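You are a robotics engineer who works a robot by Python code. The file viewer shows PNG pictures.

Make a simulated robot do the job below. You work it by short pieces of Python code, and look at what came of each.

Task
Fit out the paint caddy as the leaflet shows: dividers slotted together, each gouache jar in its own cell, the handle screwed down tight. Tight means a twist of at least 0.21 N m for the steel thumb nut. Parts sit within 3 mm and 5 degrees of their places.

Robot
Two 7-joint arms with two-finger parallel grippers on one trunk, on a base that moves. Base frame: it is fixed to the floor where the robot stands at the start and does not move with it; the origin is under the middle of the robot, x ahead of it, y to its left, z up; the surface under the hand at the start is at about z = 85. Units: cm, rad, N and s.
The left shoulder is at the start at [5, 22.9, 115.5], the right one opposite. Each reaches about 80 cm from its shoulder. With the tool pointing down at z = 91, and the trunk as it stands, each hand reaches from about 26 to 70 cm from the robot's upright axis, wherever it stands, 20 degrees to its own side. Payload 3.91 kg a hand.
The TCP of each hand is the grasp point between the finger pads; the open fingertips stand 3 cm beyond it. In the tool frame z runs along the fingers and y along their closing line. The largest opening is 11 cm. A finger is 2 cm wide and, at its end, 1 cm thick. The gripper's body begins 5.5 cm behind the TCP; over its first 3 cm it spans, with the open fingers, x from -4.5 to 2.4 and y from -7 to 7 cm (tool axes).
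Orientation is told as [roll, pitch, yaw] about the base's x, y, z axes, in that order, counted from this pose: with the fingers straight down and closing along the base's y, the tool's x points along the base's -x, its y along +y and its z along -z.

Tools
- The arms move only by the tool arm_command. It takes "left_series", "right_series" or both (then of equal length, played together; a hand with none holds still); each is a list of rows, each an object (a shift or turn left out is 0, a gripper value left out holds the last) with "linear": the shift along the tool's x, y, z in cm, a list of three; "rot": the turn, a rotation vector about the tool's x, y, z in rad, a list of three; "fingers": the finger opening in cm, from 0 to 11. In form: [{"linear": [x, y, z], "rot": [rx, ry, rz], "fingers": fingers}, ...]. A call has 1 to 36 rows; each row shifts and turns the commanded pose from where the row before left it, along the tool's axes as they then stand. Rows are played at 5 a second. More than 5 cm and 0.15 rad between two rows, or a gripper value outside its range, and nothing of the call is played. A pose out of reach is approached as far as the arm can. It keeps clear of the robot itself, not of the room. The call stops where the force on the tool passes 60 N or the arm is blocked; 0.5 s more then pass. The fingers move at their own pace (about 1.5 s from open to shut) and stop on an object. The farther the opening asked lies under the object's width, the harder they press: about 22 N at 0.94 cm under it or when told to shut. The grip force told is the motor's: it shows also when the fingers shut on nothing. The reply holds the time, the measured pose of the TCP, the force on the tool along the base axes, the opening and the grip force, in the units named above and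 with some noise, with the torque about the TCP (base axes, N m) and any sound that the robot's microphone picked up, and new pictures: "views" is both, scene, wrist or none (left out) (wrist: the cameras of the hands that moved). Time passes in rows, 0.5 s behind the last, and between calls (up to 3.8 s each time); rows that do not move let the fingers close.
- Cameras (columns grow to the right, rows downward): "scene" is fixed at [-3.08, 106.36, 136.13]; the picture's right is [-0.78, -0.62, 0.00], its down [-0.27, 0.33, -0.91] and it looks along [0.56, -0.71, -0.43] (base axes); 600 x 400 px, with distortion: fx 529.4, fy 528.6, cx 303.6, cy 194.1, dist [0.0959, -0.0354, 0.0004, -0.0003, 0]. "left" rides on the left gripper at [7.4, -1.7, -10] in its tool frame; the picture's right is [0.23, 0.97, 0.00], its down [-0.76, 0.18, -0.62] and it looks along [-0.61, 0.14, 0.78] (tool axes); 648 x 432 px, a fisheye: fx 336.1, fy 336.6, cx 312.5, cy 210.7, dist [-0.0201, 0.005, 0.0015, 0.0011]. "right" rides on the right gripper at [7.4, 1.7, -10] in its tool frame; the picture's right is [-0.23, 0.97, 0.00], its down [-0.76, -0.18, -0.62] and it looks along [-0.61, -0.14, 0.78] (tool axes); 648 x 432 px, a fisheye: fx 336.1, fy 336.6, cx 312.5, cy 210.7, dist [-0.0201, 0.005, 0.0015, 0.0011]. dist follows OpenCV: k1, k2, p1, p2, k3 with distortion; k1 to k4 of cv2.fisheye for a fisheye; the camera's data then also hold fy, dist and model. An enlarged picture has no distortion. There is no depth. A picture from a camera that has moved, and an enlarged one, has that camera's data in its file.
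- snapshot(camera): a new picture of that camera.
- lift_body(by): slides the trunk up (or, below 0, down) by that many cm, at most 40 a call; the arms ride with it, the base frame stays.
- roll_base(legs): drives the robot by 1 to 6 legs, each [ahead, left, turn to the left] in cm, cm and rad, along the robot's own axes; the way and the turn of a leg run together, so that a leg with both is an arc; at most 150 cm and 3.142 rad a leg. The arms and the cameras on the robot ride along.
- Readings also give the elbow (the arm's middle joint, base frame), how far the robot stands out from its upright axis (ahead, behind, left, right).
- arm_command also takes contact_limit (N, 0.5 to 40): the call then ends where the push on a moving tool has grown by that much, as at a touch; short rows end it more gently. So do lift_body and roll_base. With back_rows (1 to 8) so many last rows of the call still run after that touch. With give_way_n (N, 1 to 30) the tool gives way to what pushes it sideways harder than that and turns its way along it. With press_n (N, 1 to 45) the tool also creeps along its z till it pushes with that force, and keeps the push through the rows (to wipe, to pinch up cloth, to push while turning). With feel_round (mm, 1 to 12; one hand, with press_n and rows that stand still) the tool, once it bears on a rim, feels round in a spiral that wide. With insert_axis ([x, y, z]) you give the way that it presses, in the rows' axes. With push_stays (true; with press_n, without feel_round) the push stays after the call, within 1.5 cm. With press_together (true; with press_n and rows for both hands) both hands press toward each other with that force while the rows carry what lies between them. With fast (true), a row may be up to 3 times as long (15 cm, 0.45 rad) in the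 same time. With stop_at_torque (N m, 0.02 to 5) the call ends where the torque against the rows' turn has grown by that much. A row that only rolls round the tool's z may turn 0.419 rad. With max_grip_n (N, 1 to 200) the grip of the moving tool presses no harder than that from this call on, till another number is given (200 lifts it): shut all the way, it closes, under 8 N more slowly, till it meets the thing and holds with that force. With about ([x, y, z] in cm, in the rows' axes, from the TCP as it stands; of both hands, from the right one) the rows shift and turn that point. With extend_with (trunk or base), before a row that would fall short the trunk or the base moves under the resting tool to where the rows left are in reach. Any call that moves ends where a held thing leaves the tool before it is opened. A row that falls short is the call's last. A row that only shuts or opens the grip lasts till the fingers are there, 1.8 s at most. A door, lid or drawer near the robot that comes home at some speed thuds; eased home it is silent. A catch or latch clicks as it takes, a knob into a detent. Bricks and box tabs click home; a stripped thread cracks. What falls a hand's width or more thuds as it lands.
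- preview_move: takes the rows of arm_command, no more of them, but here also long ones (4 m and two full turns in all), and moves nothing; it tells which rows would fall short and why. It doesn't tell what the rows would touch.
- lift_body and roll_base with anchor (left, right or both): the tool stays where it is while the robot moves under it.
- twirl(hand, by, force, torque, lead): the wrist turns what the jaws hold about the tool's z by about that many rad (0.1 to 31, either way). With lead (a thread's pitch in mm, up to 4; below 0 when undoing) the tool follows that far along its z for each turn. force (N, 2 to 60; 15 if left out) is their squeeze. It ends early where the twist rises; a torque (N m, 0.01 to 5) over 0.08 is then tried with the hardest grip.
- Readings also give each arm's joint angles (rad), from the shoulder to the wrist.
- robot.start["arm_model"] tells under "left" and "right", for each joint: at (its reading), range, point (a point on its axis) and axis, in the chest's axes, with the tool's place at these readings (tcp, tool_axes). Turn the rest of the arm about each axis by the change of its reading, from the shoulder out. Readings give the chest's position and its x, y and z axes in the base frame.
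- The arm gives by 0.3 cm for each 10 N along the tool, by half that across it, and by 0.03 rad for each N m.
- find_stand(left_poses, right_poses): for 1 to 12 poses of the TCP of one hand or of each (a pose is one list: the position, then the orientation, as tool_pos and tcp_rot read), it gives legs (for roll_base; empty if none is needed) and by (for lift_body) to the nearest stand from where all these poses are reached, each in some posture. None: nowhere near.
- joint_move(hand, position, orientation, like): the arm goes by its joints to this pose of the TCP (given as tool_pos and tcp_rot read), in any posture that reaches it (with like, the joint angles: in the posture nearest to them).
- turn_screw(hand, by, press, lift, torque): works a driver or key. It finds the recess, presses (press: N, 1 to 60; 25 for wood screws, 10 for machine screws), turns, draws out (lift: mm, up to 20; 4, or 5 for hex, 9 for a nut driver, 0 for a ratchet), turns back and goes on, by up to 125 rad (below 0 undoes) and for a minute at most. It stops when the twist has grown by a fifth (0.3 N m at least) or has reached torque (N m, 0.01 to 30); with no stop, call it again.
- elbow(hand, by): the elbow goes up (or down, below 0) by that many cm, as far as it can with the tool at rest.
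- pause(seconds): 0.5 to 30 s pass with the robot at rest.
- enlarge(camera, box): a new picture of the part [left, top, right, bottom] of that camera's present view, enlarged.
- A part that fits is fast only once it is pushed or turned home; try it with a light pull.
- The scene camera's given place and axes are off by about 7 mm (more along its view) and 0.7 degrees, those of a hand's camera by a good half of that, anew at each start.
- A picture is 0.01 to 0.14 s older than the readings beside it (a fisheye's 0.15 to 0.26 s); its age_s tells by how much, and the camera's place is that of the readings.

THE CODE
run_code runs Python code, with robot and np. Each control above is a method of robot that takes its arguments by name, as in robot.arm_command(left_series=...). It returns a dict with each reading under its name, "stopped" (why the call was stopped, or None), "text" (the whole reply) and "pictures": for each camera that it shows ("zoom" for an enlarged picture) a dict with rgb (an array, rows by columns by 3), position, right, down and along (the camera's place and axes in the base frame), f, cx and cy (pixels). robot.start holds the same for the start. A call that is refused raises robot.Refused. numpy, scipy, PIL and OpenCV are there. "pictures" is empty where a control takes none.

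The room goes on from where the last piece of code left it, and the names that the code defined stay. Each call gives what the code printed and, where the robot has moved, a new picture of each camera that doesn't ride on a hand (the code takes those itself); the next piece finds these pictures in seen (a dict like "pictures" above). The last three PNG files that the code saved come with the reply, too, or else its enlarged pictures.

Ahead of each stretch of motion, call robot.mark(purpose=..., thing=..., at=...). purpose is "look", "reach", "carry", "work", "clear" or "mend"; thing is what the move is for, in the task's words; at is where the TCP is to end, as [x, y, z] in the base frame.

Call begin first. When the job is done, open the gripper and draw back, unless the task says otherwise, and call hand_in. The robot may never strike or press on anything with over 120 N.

Request:
begin()

```text
The code runs in /workdir/runs/start0.
time: 0.0
left_tool_pos: [36.31, 40.28, 118.12]
left_tcp_rot: [0.001, 0.001, 0.0]
left_force: [-0.1, 0.0, 0.9]
left_torque: [0.02, 0.02, 0.0]
left_width: 10.99
left_grip_force: 0.0
left_joint angles: [-0.07, 2.115, 0.365, 1.765, 2.162, -1.707, 0.358]
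left_elbow: [7.96, 49.08, 132.31]
right_tool_pos: [41.67, 0.31, 118.36]
right_tcp_rot: [0.001, 0.001, 0.001]
right_force: [-0.1, -1.1, 0.3]
right_torque: [-0.02, -0.03, 0.01]
right_width: 11.0
right_grip_force: 0.1
right_joint angles: [1.841, 0.162, -1.206, 1.443, -1.335, 1.997, -1.761]
right_elbow: [34.77, -25.98, 124.55]
trunk travel left (down, up): [-37.5, 12.8]
robot x, y, heading: [-0.2, 0.37, -0.002]
stands out: [46.1, 29.5, 56.1, 32.7]
chest position: [0.05, 0.05, 115.39]
chest axes: [[1.0, 0.0, 0.0], [0.0, 1.0, 0.0], [0.0, 0.0, 1.0]]
at 0 s; pictures: scene
```

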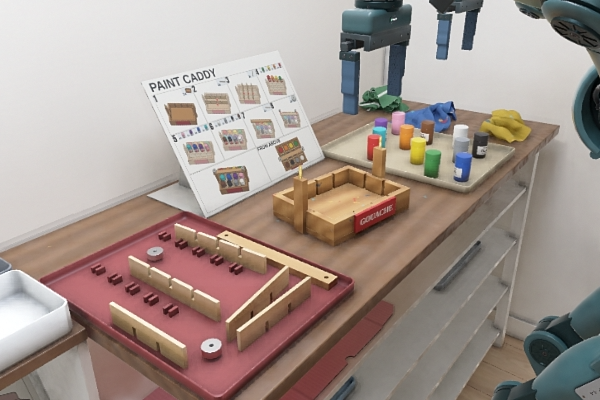

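```python
from PIL import Image
import cv2, os, json
print(os.getcwd())
print(robot.start.keys())
print(robot.start['arm_model'])
def save(p,name,scale=1):
    im=Image.fromarray(p['rgb'])
    if scale!=1: im=im.resize((int(im.width*scale),int(im.height*scale)),Image.LANCZOS)
    im.save(name)
r=robot.enlarge(camera='scene',box=[135,45,335,220])
print(r['text']); z=r['pictures']['zoom']; print({k:v for k,v in z.items() if k!='rgb'}, z['rgb'].shape)
save(z,'leaf.png')
L0=robot.snapshot(camera='left')['pictures']['left']; save(L0,'l.png',1.5)
R0=robot.snapshot(camera='right')['pictures']['right']; save(R0,'r.png',1.5)
print({k:v for k,v in L0.items() if k!='rgb'})
```

```text
/workdir/runs/start0
dict_keys(['stopped', 'text', 'time', 'left_tool_pos', 'left_tcp_rot', 'left_force', 'left_torque', 'left_width', 'left_grip_force', 'left_joint angles', 'left_elbow', 'right_tool_pos', 'right_tcp_rot', 'right_force', 'right_torque', 'right_width', 'right_grip_force', 'right_joint angles', 'right_elbow', 'trunk travel left (down, up)', 'robot x, y, heading', 'stands out', 'chest position', 'chest axes', 'pictures', 'arm_model'])
{'left': {'at': [-0.07016, 2.11516, 0.36512, 1.76453, 2.16299, -1.70641, 0.35709], 'range': [[-1.15192, 2.96706], [-0.40143, 2.56563], [-2.56563, 2.56563], [0.03491, 2.51327], [-2.86234, 2.86234], [-2.00713, 2.00713], [-3.00197, 3.00197]], 'point': [[5.0, 16.46, 0.0], [5.0, 22.9, 0.0], [5.34, 30.86, 4.8], [8.03, 49.05, 16.49], [17.38, 47.33, 18.9], [36.32, 40.27, 21.66], [36.32, 40.27, 16.16]], 'axis': [[0.0, -1.0, 0.0], [0.9975, 0.0, -0.0701], [-0.0363, -0.8554, -0.5166], [0.3001, 0.4838, -0.8221], [-0.9284, 0.3461, -0.1352], [-0.3493, -0.937, 0.0], [-0.0001, 0.0, 1.0]], 'slides': [False, False, False, False, False, False, False], 'tcp': [36.32, 40.27, 2.66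], 'tool_axes': [[-1.0, -0.0002, -0.0001], [-0.0002, 1.0, 0.0], [0.0001, 0.0, -1.0]]}, 'right': {'at': [1.84062, 0.16301, -1.20637, 1.44251, -1.33605, 1.99683, -1.76104], 'range': [[-1.15192, 2.96706], [-0.40143, 2.56563], [-2.56563, 2.56563], [0.03491, 2.51327], [-2.86234, 2.86234], [-2.00713, 2.00713], [-3.00197, 3.00197]], 'point': [[5.0, -16.46, 0.0], [5.0, -22.9, 0.0], [13.84, -24.41, 2.45], [34.58, -26.09, 8.92], [38.11, -18.07, 13.33], [41.63, 0.16, 21.78], [41.63, 0.17, 16.28]], 'axis': [[0.0, -1.0, 0.0], [0.2666, 0.0, -0.9638], [0.951, -0.1623, 0.263], [-0.3048, -0.3518, 0.8851], [0.1724, 0.8936, 0.4145], [-0.9819, 0.1894, 0.0], [0.0003, 0.0014, -1.0]], 'slides': [False, False, False, False, False, False, False], 'tcp': [41.63, 0.19, 2.78], 'tool_axes': [[-1.0, 0.0003, -0.0003], [0.0003, 1.0, 0.0014], [0.0003, 0.0014, -1.0]]}}
2.27 times; it has an f, cx and cy of its own
{'position': array([ -3.08, 106.36, 136.13]), 'right': array([-0.7817, -0.6236,  0.    ]), 'down': array([-0.2654,  0.3326, -0.905 ]), 'along': array([ 0.5643, -0.7074, -0.4255]), 'f': 1202.6, 'cx': 453.9, 'cy': 336.8, 'age_s': 0.034} (396, 600, 3)
{'position': array([ 28.94,  38.49, 128.13]), 'right': array([-0.2273,  0.9738,  0.    ]), 'down': array([0.7624, 0.178 , 0.6221]), 'along': array([ 0.6059,  0.1414, -0.7829]), 'f': 336.1, 'cx': 312.5, 'cy': 210.7, 'fy': 336.6, 'dist': array([-0.0201,  0.005 ,  0.0015,  0.0011]), 'model': 'fisheye', 'age_s': 0.221}
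at 0 s; pictures: leaf.png, l.png, r.png
```

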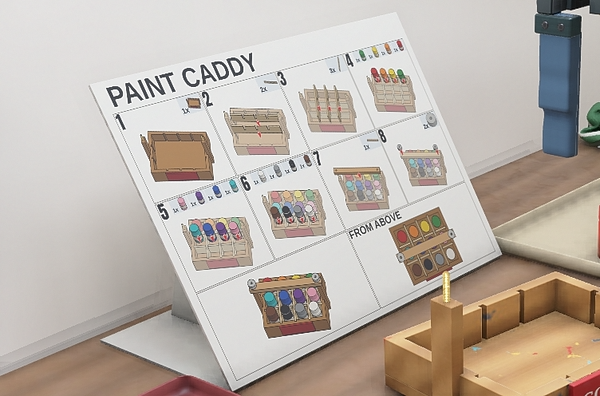

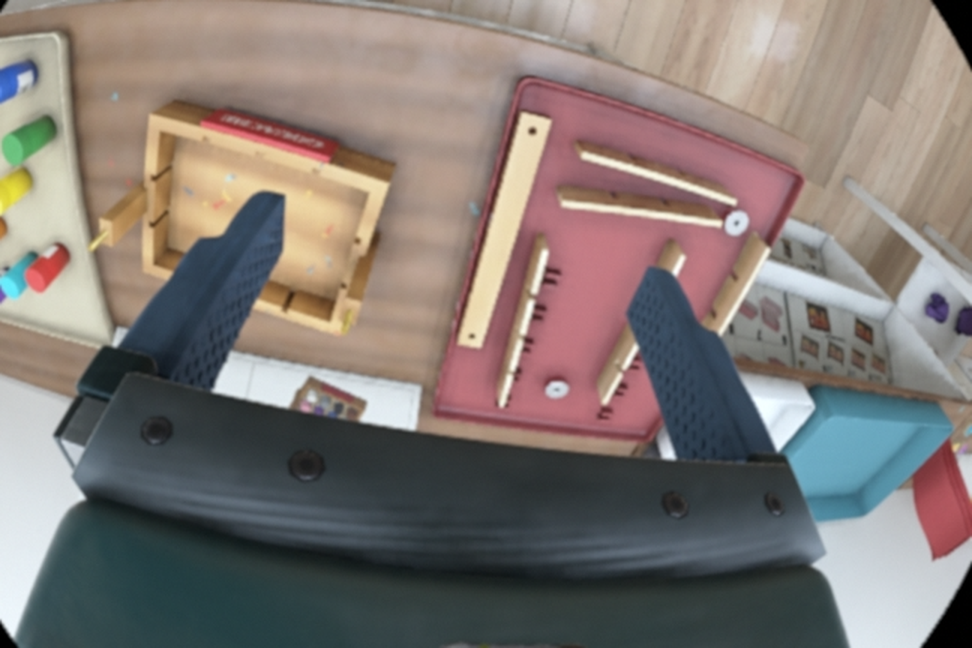

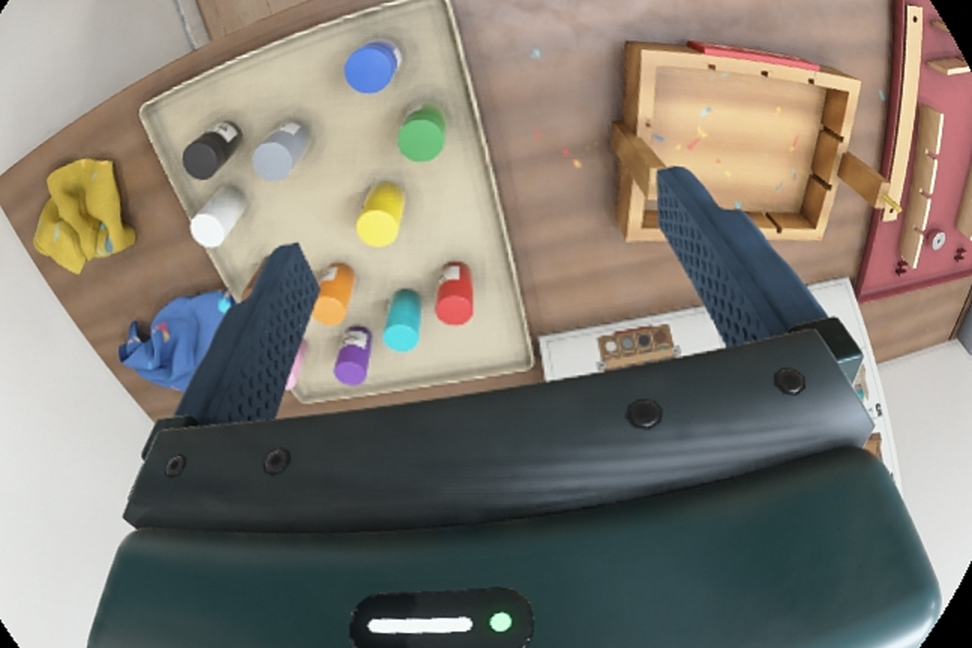

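```python
def zoom(cam,box,name=None,scale=1):
    r=robot.enlarge(camera=cam,box=box); z=r['pictures']['zoom']
    if name: save(z,name,scale)
    return z
zoom('scene',[150,75,240,135],'a.png',1.6)
zoom('scene',[225,55,305,120],'b.png',1.6)
zoom('scene',[170,112,260,172],'c.png',1.6)
```

```text
at 0 s; pictures: a.png, b.png, c.png
```

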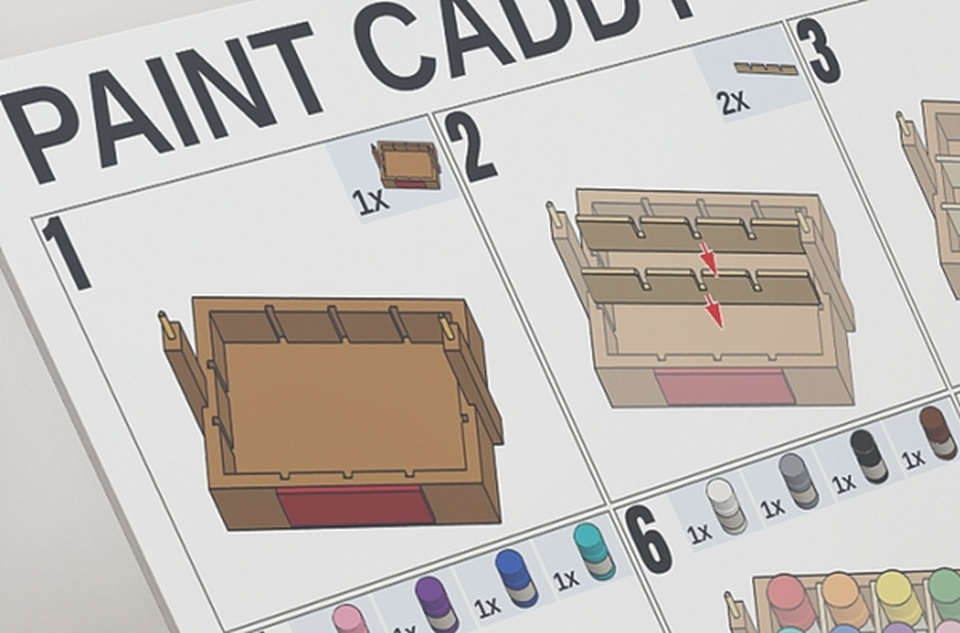

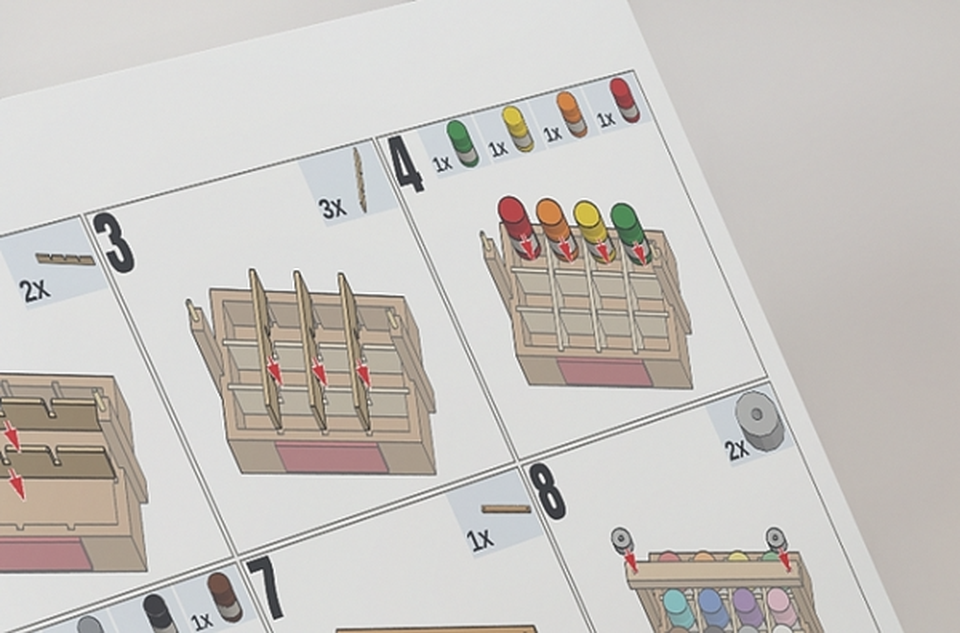

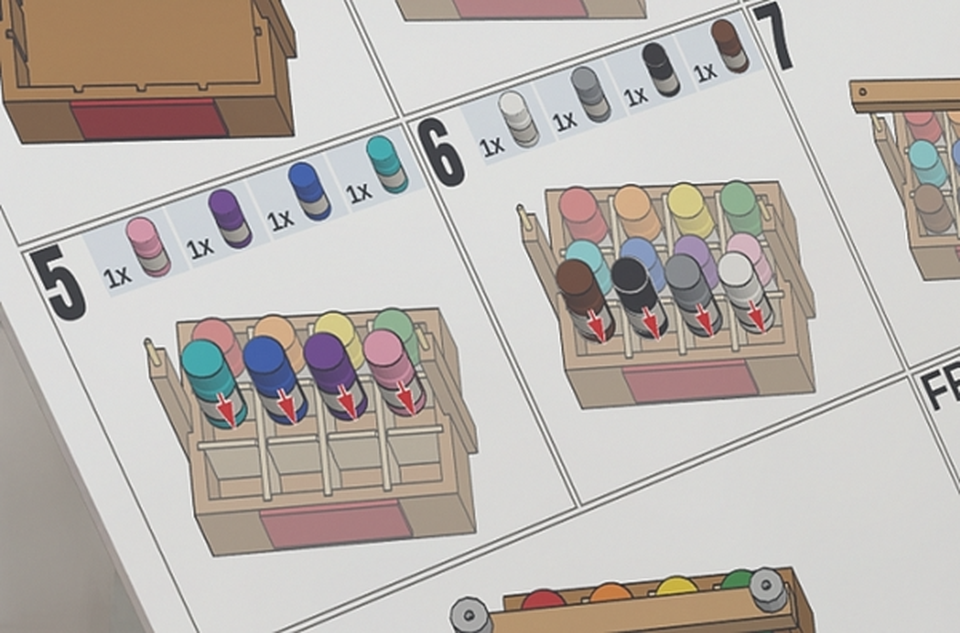

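```python
zoom('scene',[235,92,315,145],'a.png',1.6)
zoom('scene',[195,152,275,205],'b.png',1.6)
zoom('scene',[250,128,325,180],'c.png',1.6)
```

```text
at 0 s; pictures: a.png, b.png, c.png
```

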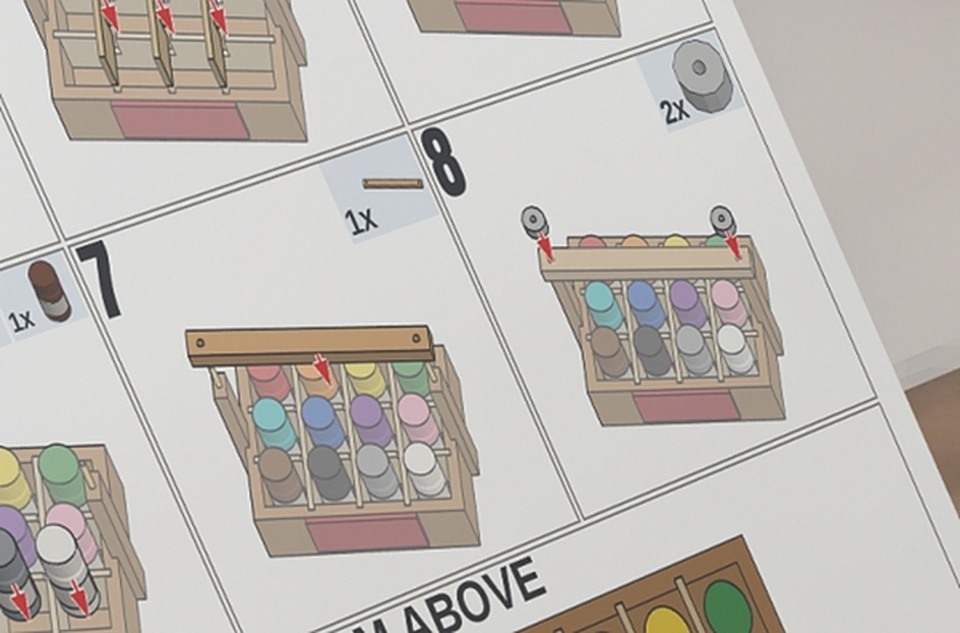

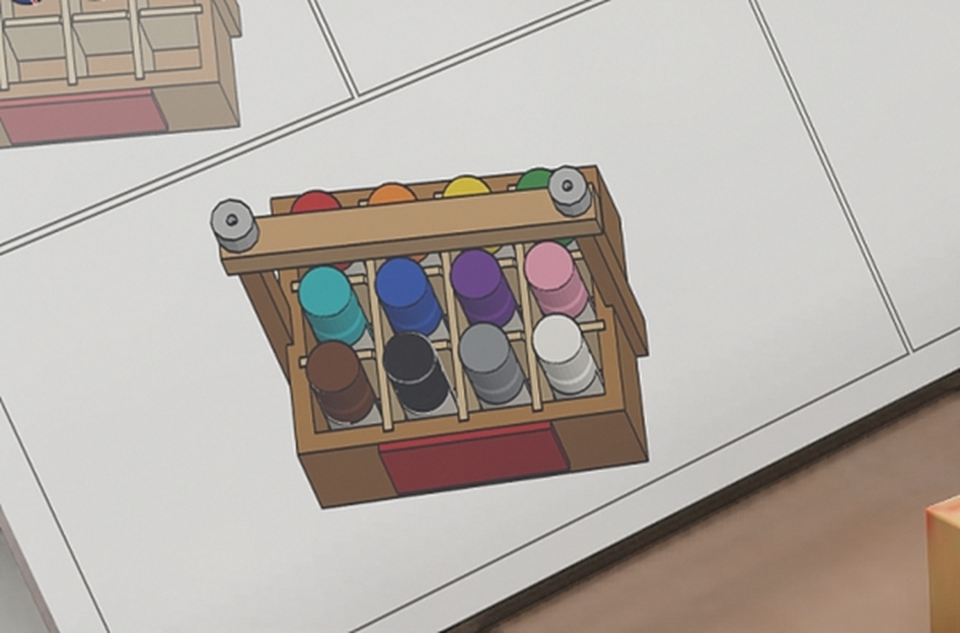

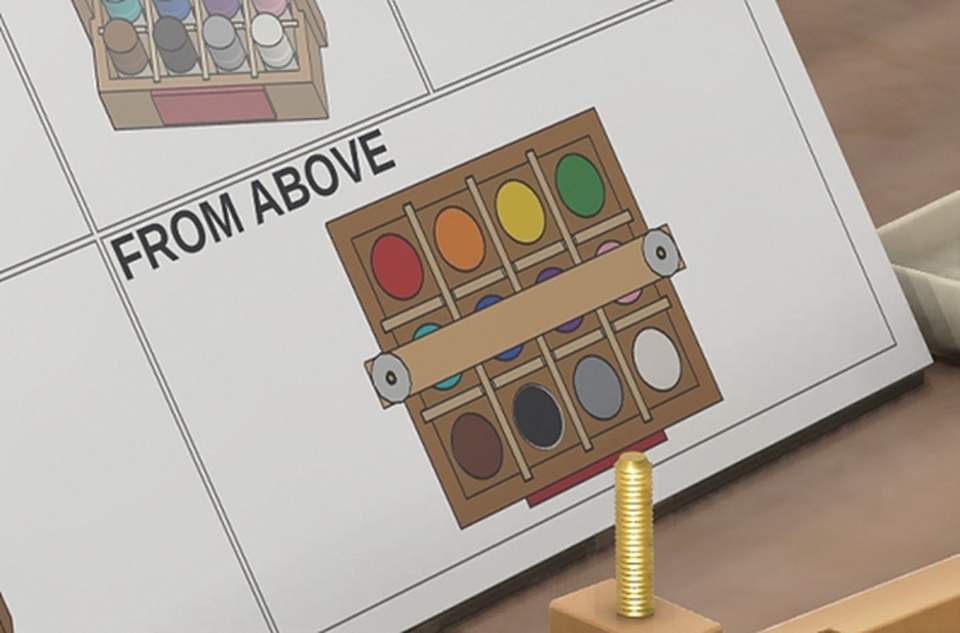

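```python
zoom('scene',[70,200,370,400],'a.png',2)
zoom('scene',[260,125,425,250],'b.png',2)
zoom('scene',[340,90,520,200],'c.png',2)
```

```text
at 0 s; pictures: a.png, b.png, c.png
```

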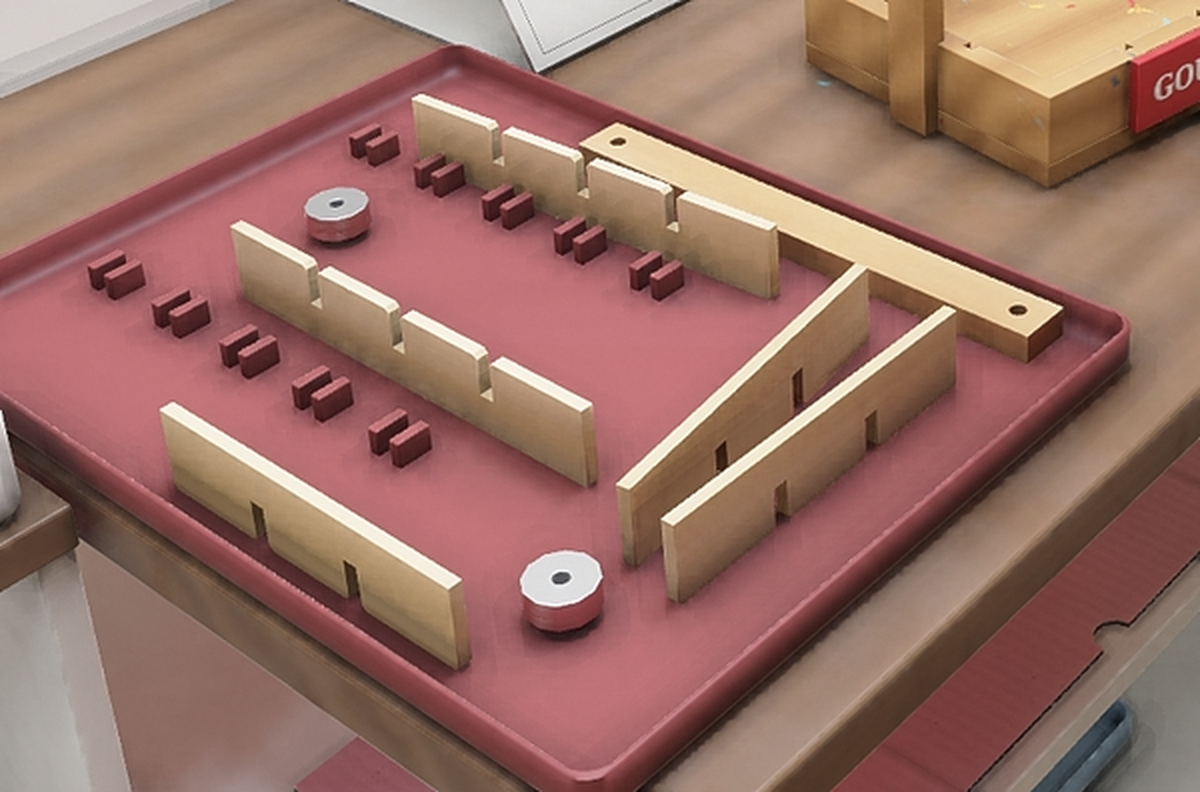

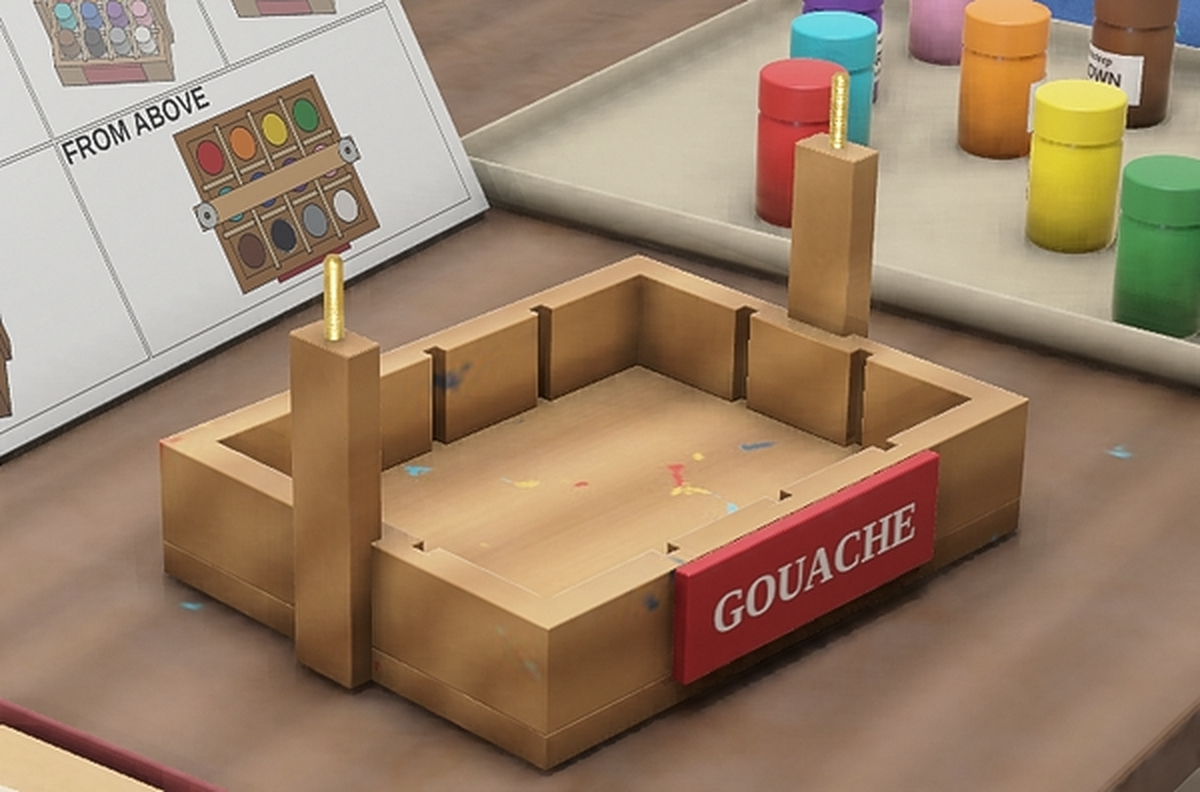

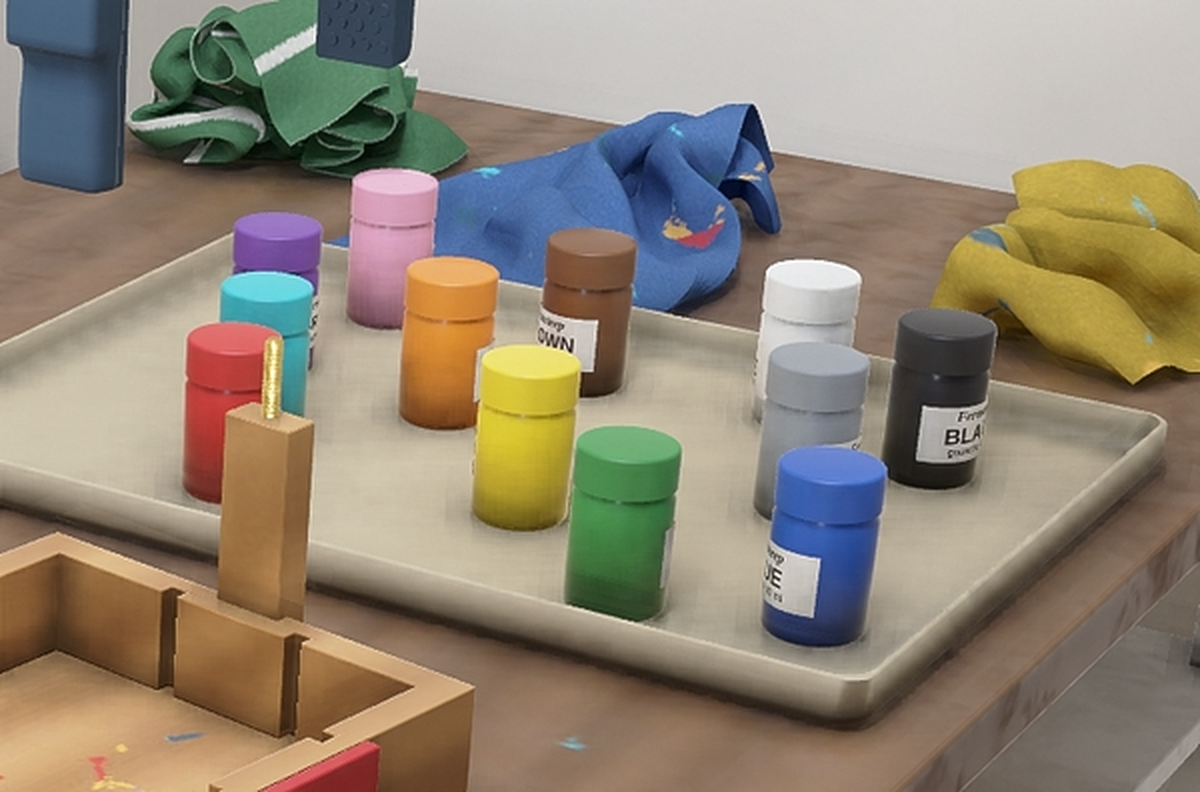

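```python
import pickle
PICS={}
def zoom(cam,box,name=None,scale=1,key=None):
    r=robot.enlarge(camera=cam,box=box); z=r['pictures']['zoom']
    z=dict(z); z['cam']=cam
    if cam!='scene':
        z['tool_pos']=r.get(cam+'_tool_pos'); z['tool_rot']=r.get(cam+'_tcp_rot')
    if name: save(z,name,scale)
    if key: PICS[key]=z
    return z
z=zoom('right',[395,10,610,175],'a.png',2,'R0c'); print({k:v for k,v in z.items() if k!='rgb'}, z['rgb'].shape)
z=zoom('left',[50,55,275,235],'b.png',2,'L0c'); print({k:v for k,v in z.items() if k!='rgb'}, z['rgb'].shape)
z=zoom('left',[280,40,550,300],'c.png',2,'L0t'); print({k:v for k,v in z.items() if k!='rgb'}, z['rgb'].shape)
print(robot.snapshot(camera='left').keys())
```

```text
{'position': array([ 34.33,   1.77, 128.29]), 'right': array([0.2281, 0.9737, 0.0011]), 'down': array([ 0.762 , -0.1792,  0.6223]), 'along': array([ 0.6061, -0.1411, -0.7828]), 'f': 497.9, 'cx': -125.6, 'cy': 611.5, 'age_s': 0.202, 'cam': 'right', 'tool_pos': None, 'tool_rot': None} (648, 648, 3)
{'position': array([ 28.94,  38.49, 128.13]), 'right': array([-0.2273,  0.9738,  0.    ]), 'down': array([0.7624, 0.178 , 0.6221]), 'along': array([ 0.6059,  0.1414, -0.7829]), 'f': 638.7, 'cx': 719.5, 'cy': 507.2, 'age_s': 0.221, 'cam': 'left', 'tool_pos': None, 'tool_rot': None} (648, 648, 3)
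{'position': array([ 28.94,  38.49, 128.13]), 'right': array([-0.2273,  0.9738,  0.    ]), 'down': array([0.7624, 0.178 , 0.6221]), 'along': array([ 0.6059,  0.1414, -0.7829]), 'f': 594.9, 'cx': 63.4, 'cy': 433.7, 'age_s': 0.221, 'cam': 'left', 'tool_pos': None, 'tool_rot': None} (648, 648, 3)
dict_keys(['stopped', 'text', 'taken', 'pictures'])
at 0 s; pictures: a.png, b.png, c.png
```

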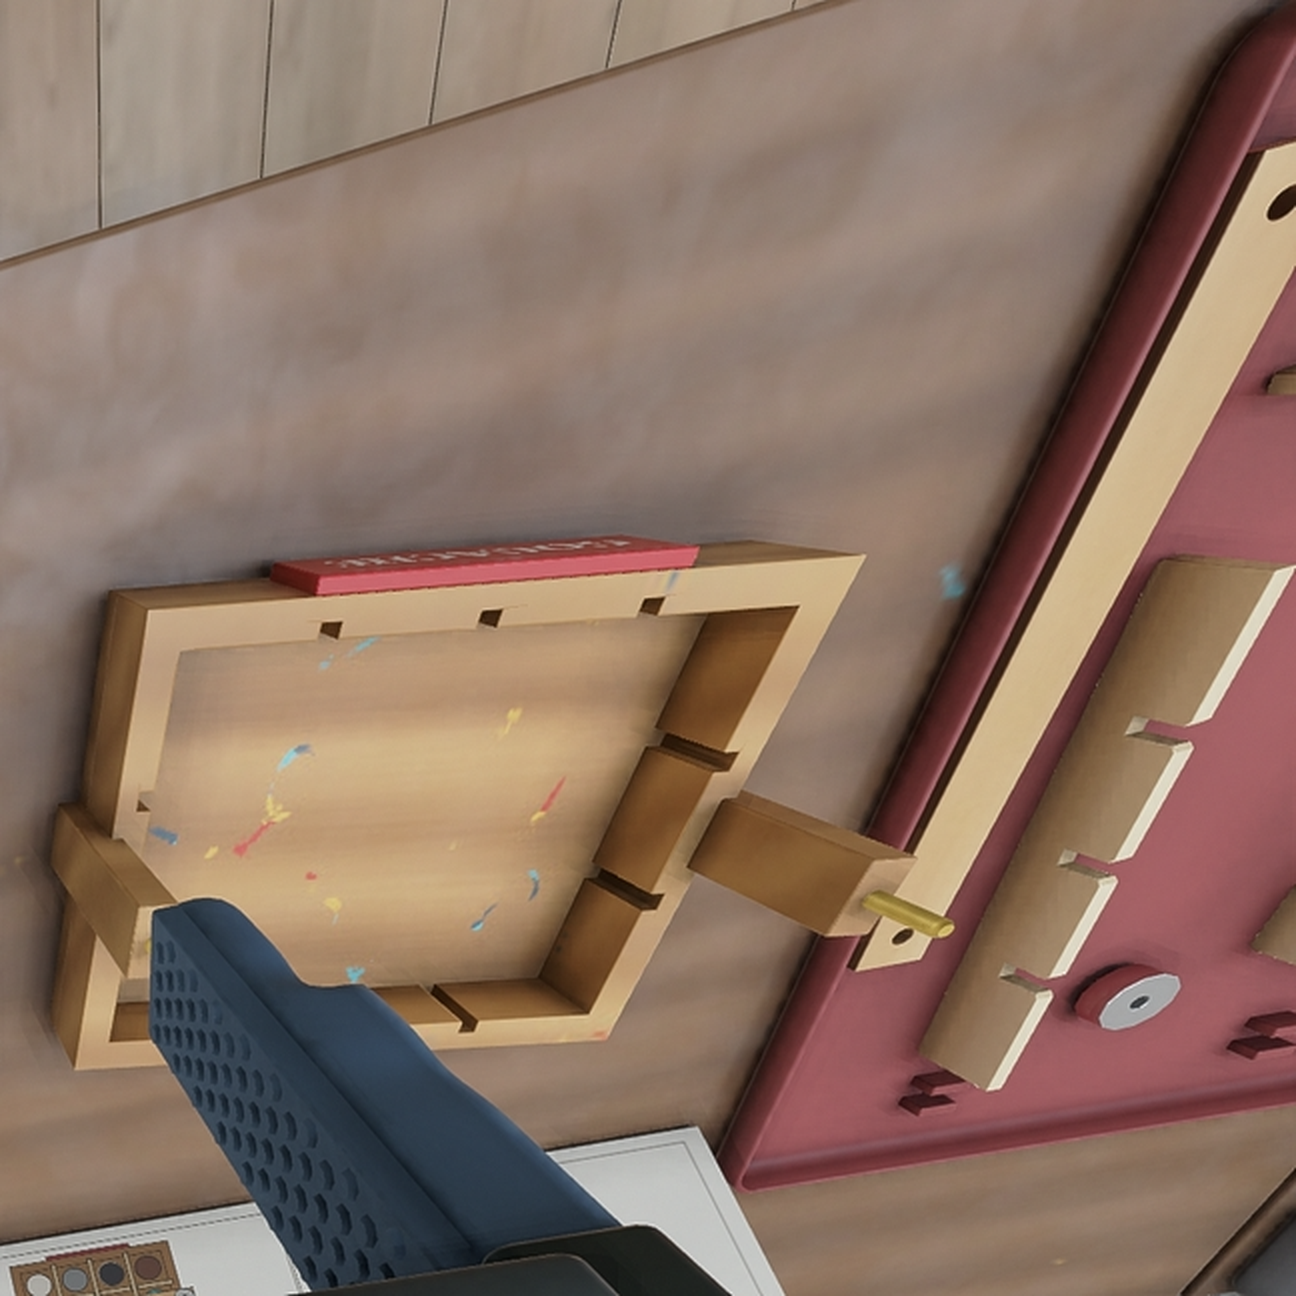

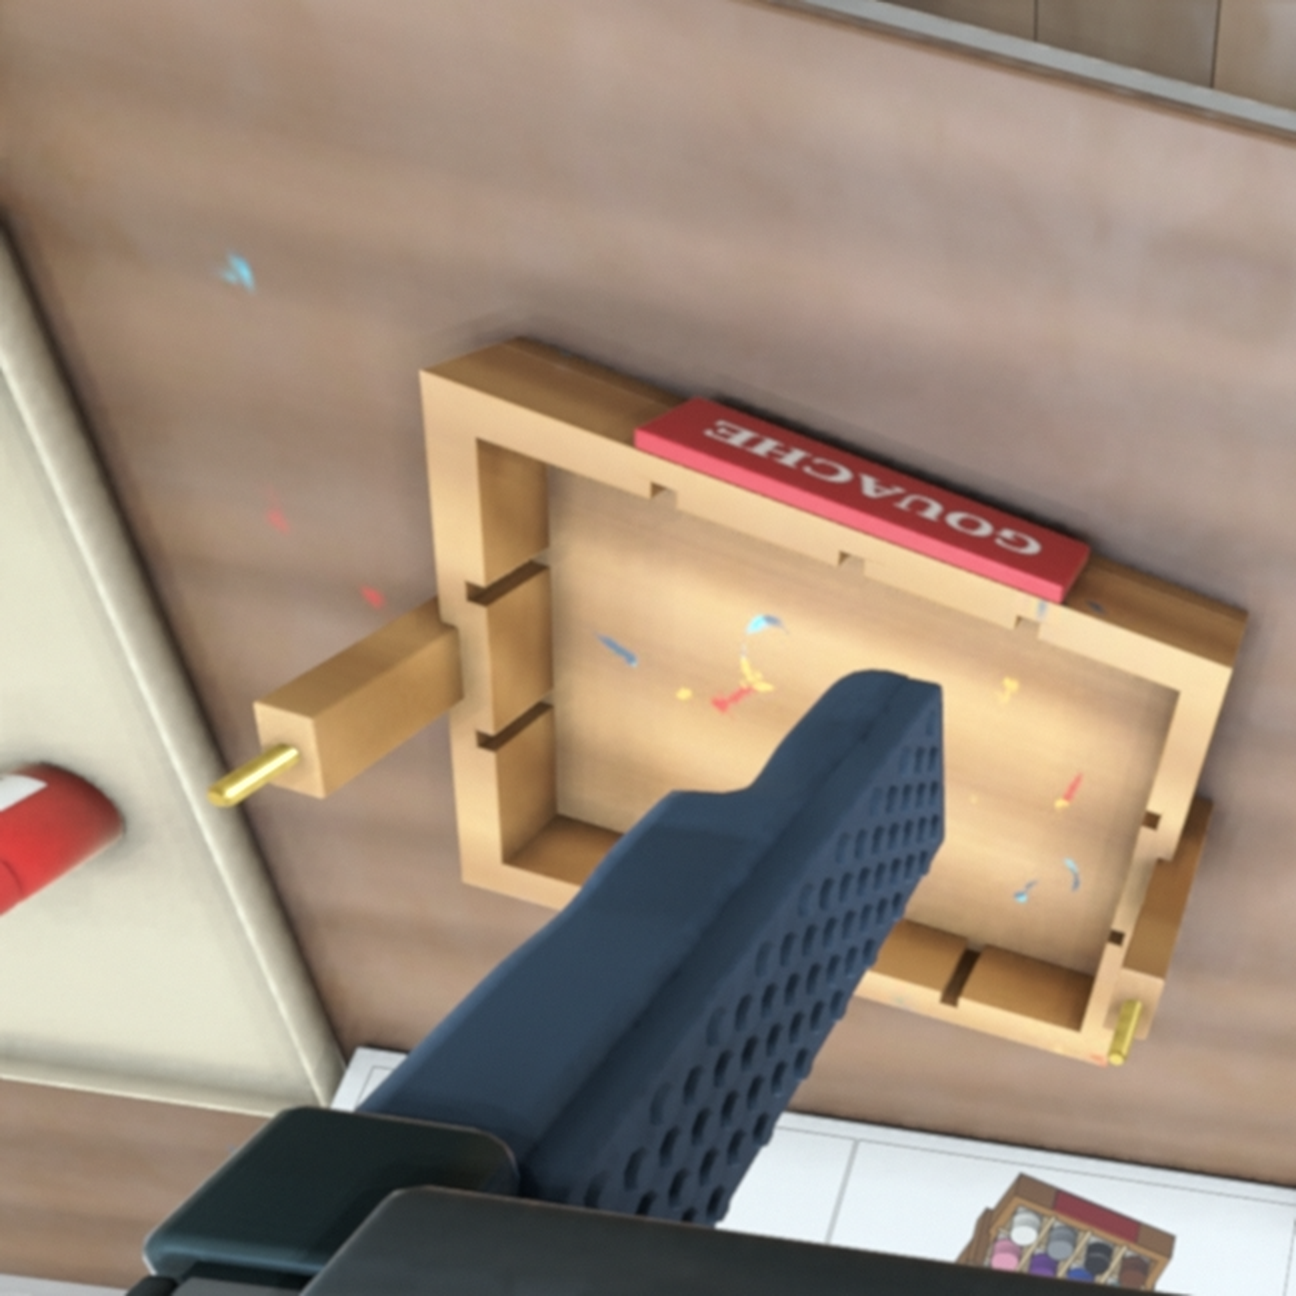

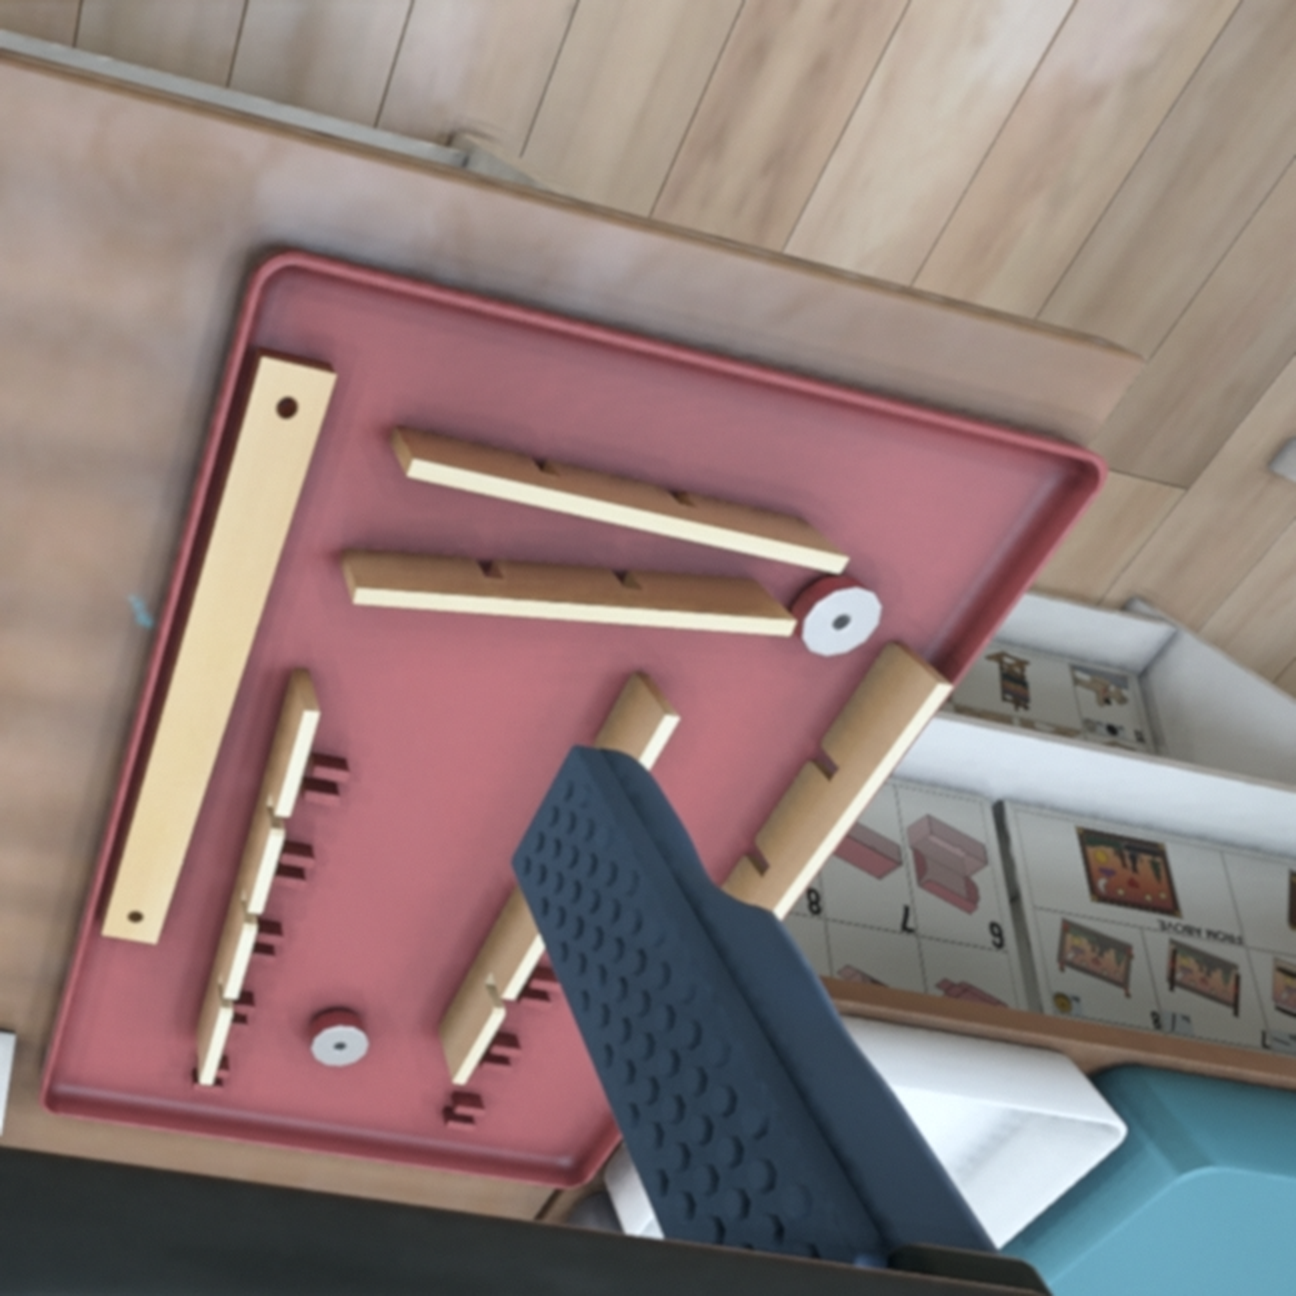

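```python
from scipy.spatial.transform import Rotation as Rot
from scipy.optimize import least_squares
np.set_printoptions(precision=3,suppress=True,linewidth=160)
zoom('scene',[70,200,370,400],key='St'); zoom('scene',[260,125,425,250],key='Sc'); zoom('scene',[340,90,520,200],key='Sj')
CORR={'scene':np.zeros(6),'left':np.zeros(6),'right':np.zeros(6)}
def campose(p,corr=None):
    c=CORR[p['cam']] if corr is None else corr
    R=np.stack([p['right'],p['down'],p['along']],1).astype(float)
    u,_,vt=np.linalg.svd(R); R=u@vt
    t=np.array(p['position'],float)
    if 'dpose' in p and corr is None:
        t=t+p['dpose'][:3]; R=Rot.from_rotvec(p['dpose'][3:]).as_matrix()@R
    return t+R@c[:3], R@Rot.from_rotvec(c[3:]).as_matrix()
def proj(p,X,corr=None):
    t,R=campose(p,corr); Y=(np.atleast_2d(X)-t)@R
    return np.stack([p['f']*Y[:,0]/Y[:,2]+p['cx'],p['f']*Y[:,1]/Y[:,2]+p['cy']],1)
def ray(p,uv,corr=None):
    t,R=campose(p,corr); d=R@np.array([(uv[0]-p['cx'])/p['f'],(uv[1]-p['cy'])/p['f'],1]); return t,d/np.linalg.norm(d)
def onz(p,uv,z):
    t,d=ray(p,uv); return t+d*(z-t[2])/d[2]
def n2(U,V,s=2): return ((U+.5)/s-.5,(V+.5)/s-.5)
def tri(obs):
    A=np.zeros((3,3));b=np.zeros(3)
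    for k,uv in obs:
        t,d=ray(PICS[k],uv); M=np.eye(3)-np.outer(d,d); A+=M;b+=M@t
    X=np.linalg.solve(A,b)
    return X,[np.round(proj(PICS[k],X)[0]-uv,1) for k,uv in obs]
OBS={
'FR':[('R0c',n2(148,609)),('L0c',n2(420,371)),('Sc',n2(1028,399))],
'FL':[('R0c',n2(866,555)),('L0c',n2(1232,668)),('Sc',n2(549,628))],
'BL':[('R0c',n2(606,1039)),('L0c',n2(1106,1066)),('Sc',n2(160,441))],
'BR':[('R0c',n2(77,1069)),('L0c',n2(464,882)),('Sc',n2(639,255))],
'studL':[('R0c',n2(945,928)),('L0c',n2(1117,1058)),('Sc',n2(333,257))],
'studR':[('L0c',n2(218,797)),('Sc',n2(840,74))],
'FLb':[('R0c',n2(752,541)),('L0c',n2(1247,611)),('Sc',n2(546,770))],
'iFR':[('R0c',n2(180,651)),('L0c',n2(477,438)),('Sc',n2(969,400))],
'iBL':[('R0c',n2(588,1014)),('L0c',n2(1081,1031)),('Sc',n2(219,441))],
'flBR':[('L0c',n2(557,814)),('Sc',n2(638,365))],
'red':[('R0c',n2(311,876)),('Sc',n2(582,484))],
'yel':[('R0c',n2(211,853)),('L0c',n2(684,694)),('Sc',n2(698,457))],
'hF':[('R0c',n2(1283,203)),('L0t',n2(287,407)),('St',n2(1018,310))],
'hB':[('R0c',n2(902,936)),('L0t',n2(135,916)),('St',n2(618,142))],
'nutB':[('R0c',n2(1139,1002)),('L0t',n2(339,1046)),('St',n2(336,204))],
'nutF':[('L0t',n2(841,622)),('St',n2(561,578))],
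'A0':[('L0t',n2(311,711)),('St',n2(774,226))],
'A1':[('L0t',n2(206,1084)),('St',n2(417,96)),('R0c',n2(995,1090))],
'B0':[('L0t',n2(673,716)),('St',n2(589,408))],
'B1':[('L0t',n2(459,1083)),('St',n2(235,224))],
'C0':[('L0t',n2(410,468)),('St',n2(950,309))],
'C1':[('L0t',n2(843,565)),('St',n2(668,522))],
'D0':[('L0t',n2(354,596)),('St',n2(861,266))],
'D1':[('L0t',n2(795,628)),('St',n2(623,487))],
'E0':[('L0t',n2(945,684)),('St',n2(455,583))],
}
for k,o in OBS.items():
    X,e=tri(o); print(k,X,e)
```

```text
FR [42.334 13.579 90.21 ] [array([1.1, 9.7]), array([  1.1, -10. ]), array([ 2. , -1.2])]
FL [45.9   35.992 89.982] [array([-2.5,  6.8]), array([ 2.8, -7.1]), array([-0.2, -2.6])]
BL [63.305 33.279 89.821] [array([0.6, 5.8]), array([ 2.4, -7.2]), array([ 0.4, -1.9])]
BR [59.618 10.922 90.058] [array([1.9, 7.5]), array([ 2.3, -8.2]), array([ 2. , -0.2])]
studL [54.723 34.858 98.919] [array([-0.1,  7.1]), array([ 3.2, -7.5]), array([ 1.1, -1.9])]
studR [51.632 11.527 98.908] [array([-0.7, -1.6]), array([-1.1, -0.5])]
FLb [45.881 35.968 85.261] [array([-3.1,  6.6]), array([ 3.6, -6.7]), array([-0.1, -3.2])]
iFR [43.866 14.676 90.126] [array([1. , 9.6]), array([ 2., -9.]), array([ 2.7, -1.1])]
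iBL [61.768 32.174 89.842] [array([0.9, 5.4]), array([ 1.7, -7. ]), array([-0. , -1.6])]
flBR [59.312 11.814 86.161] [array([-1. , -3.1]), array([-2.8, -1.5])]
red [54.348 21.707 86.258] [array([1.4, 3.1]), array([3.4, 2.5])]
yel [52.639 17.436 86.454] [array([1. , 7.2]), array([ 2., -8.]), array([ 1.4, -1.1])]
hF [39.799 46.799 86.733] [array([-6.4,  7.8]), array([ 3.4, -6.5]), array([-1. , -2.2])]
hB [63.068 47.016 86.519] [array([-0.7,  4.8]), array([ 2.1, -6. ]), array([-0.5, -2.1])]
nutB [68.941 58.887 86.631] [array([-0.8,  3.7]), array([ 1.6, -6.1]), array([-1.5, -3.3])]
nutF [42.773 69.602 86.603] [array([-0.2, -5.1]), array([-4.6, -3.2])]
A0 [50.058 50.587 88.644] [array([-0.4, -4.2]), array([-3.1, -2.2])]
A1 [70.938 52.398 88.694] [array([ 1.5, -6.4]), array([-1.2, -2.9]), array([0.1, 3.8])]
B0 [47.034 64.125 88.614] [array([-0.4, -5.4]), array([-4.4, -3.4])]
B1 [68.438 64.432 88.555] [array([-0.5, -4.9]), array([-3.6, -4.3])]
C0 [40.438 50.828 88.583] [array([-0.4, -4.6]), array([-3.3, -1.7])]
C1 [40.148 66.893 88.592] [array([-0.1, -5.2]), array([-4.4, -2.9])]
D0 [45.241 50.593 88.562] [array([-0.4, -4.3]), array([-3.1, -1.9])]
D1 [42.676 66.577 88.647] [array([-0.2, -5.3]), array([-4.4, -3.1])]
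E0 [43.483 73.405 88.604] [array([-0.3, -5.1]), array([-4.6, -3.5])]
at 0 s; pictures: 018_zoom.png, 019_zoom.png, 020_zoom.png
```

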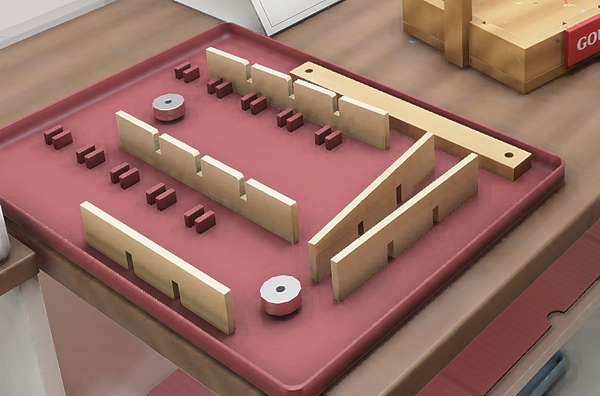

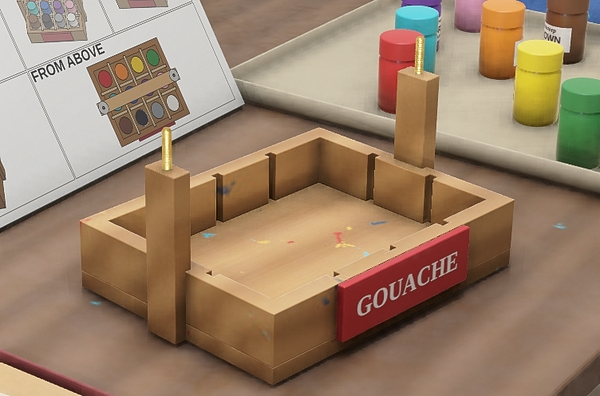

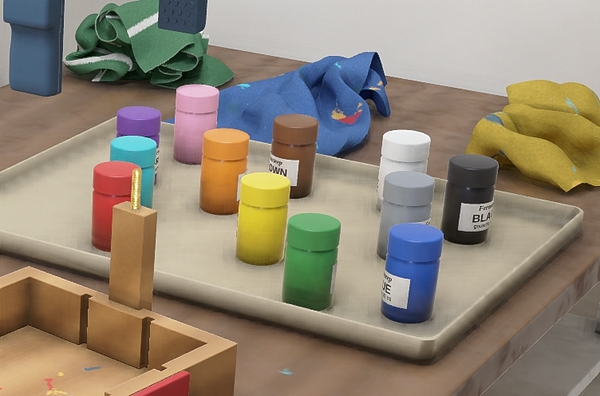

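```python
LEVEL=[['FR','FL','BL','BR','iFR','iBL'],['studL','studR'],['flBR','red','yel'],['hF','hB'],['nutB','nutF'],['A0','A1','B0','B1','C0','C1','D0','D1','E0']]
def BA(OBS,LEVEL,verbose=True):
    names=list(OBS); X0=np.array([tri(OBS[n])[0] for n in names])
    cams=['scene','left','right']
    def f(x):
        C={c:x[6*i:6*i+6] for i,c in enumerate(cams)}; X=x[18:].reshape(-1,3); r=[]
        for i,n in enumerate(names):
            for k,uv in OBS[n]:
                p=PICS[k]; r+=list((proj(p,X[i],C[p['cam']])[0]-uv)/0.6)
        for g in LEVEL:
            zz=np.array([X[names.index(n),2] for n in g]); r+=list((zz-zz.mean())/0.03)
        r+=list(C['scene'][:3]/np.array([.4,.4,.7]))+list(C['scene'][3:]/0.007)
        for c in cams[1:]: r+=list(C[c][:3]/.25)+list(C[c][3:]/0.005)
        return np.array(r)
    s=least_squares(f,np.r_[np.concatenate([CORR[c] for c in cams]),X0.ravel()],loss='soft_l1',f_scale=2)
    for i,c in enumerate(cams): CORR[c]=s.x[6*i:6*i+6].copy()
    P={n:s.x[18:].reshape(-1,3)[i] for i,n in enumerate(names)}
    if verbose:
        print({c:np.round(CORR[c],4).tolist() for c in cams})
        for n in names: print(n,P[n],[np.round(proj(PICS[k],P[n])[0]-uv,1).tolist() for k,uv in OBS[n]])
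    return P
P=BA(OBS,LEVEL)
z=zoom('right',[90,10,350,270],'a.png',2,'R0j')
z=zoom('right',[120,140,260,280],'b.png',1.5,'R0f1')
z=zoom('right',[420,100,560,240],'c.png',1.5,'R0f2')
```

```text
{'scene': [-0.0633, -0.4155, 0.1151, -0.0034, 0.002, 0.0117], 'left': [0.1755, -0.3448, 0.0831, 0.0052, -0.0015, 0.0033], 'right': [-0.0458, 0.2086, 0.0039, -0.0112, 0.0017, -0.0073]}
FR [42.343 13.425 89.808] [[0.1, 0.4], [0.1, -0.2], [0.1, 0.1]]
FL [45.869 35.931 89.811] [[-0.1, -0.4], [-0.2, 0.3], [-0.2, 0.1]]
BL [63.218 33.181 89.801] [[0.2, 0.1], [-0.2, -0.1], [-0.0, -0.0]]
BR [59.645 10.752 89.821] [[-0.3, -0.1], [-0.0, -0.3], [-0.5, 0.2]]
studL [54.607 34.774 98.866] [[0.3, 0.4], [-0.1, -0.0], [0.2, 0.2]]
studR [50.967 11.887 98.881] [[-0.0, 0.4], [0.3, 0.6]]
FLb [45.872 35.915 85.062] [[-0.7, -0.6], [0.9, 0.6], [0.2, -0.4]]
iFR [43.859 14.534 89.79 ] [[0.3, 0.4], [0.2, 0.1], [1.1, -0.4]]
iBL [61.688 32.066 89.802] [[0.4, -0.5], [-1.1, 0.1], [-0.4, 0.2]]
flBR [58.638 12.133 86.202] [[-0.1, -0.4], [-0.4, -0.1]]
red [54.615 21.495 86.204] [[-0.1, -0.1], [-0.1, 0.0]]
yel [52.666 17.307 86.194] [[0.0, -0.3], [-0.1, 0.0], [-0.2, -0.2]]
hF [39.781 46.744 86.567] [[-0.1, -0.0], [0.1, 0.2], [0.2, 0.2]]
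hB [62.977 46.897 86.553] [[0.1, 0.3], [0.2, 0.1], [0.4, 0.1]]
nutB [68.8   58.722 86.75 ] [[0.0, 0.4], [0.4, -0.0], [0.4, -0.0]]
nutF [42.608 69.517 86.763] [[-0.1, -0.1], [-0.1, 0.1]]
A0 [49.701 50.597 88.776] [[-0.1, -0.0], [-0.1, 0.2]]
A1 [70.785 52.251 88.78 ] [[0.0, -0.2], [-0.2, 0.0], [-0.1, -0.1]]
B0 [46.793 64.046 88.773] [[-0.1, -0.6], [-0.5, -0.3]]
B1 [68.022 64.278 88.766] [[0.1, 0.1], [0.1, -0.1]]
C0 [40.142 50.873 88.762] [[0.1, -0.1], [-0.1, -0.4]]
C1 [39.972 66.82  88.766] [[0.1, -0.1], [-0.1, -0.2]]
D0 [44.894 50.625 88.759] [[0.2, 0.1], [0.1, -0.4]]
D1 [42.491 66.499 88.784] [[-0.2, -0.3], [-0.3, 0.2]]
E0 [43.337 73.288 88.775] [[-0.0, 0.3], [0.2, 0.2]]
at 0 s; pictures: a.png, b.png, c.png
```

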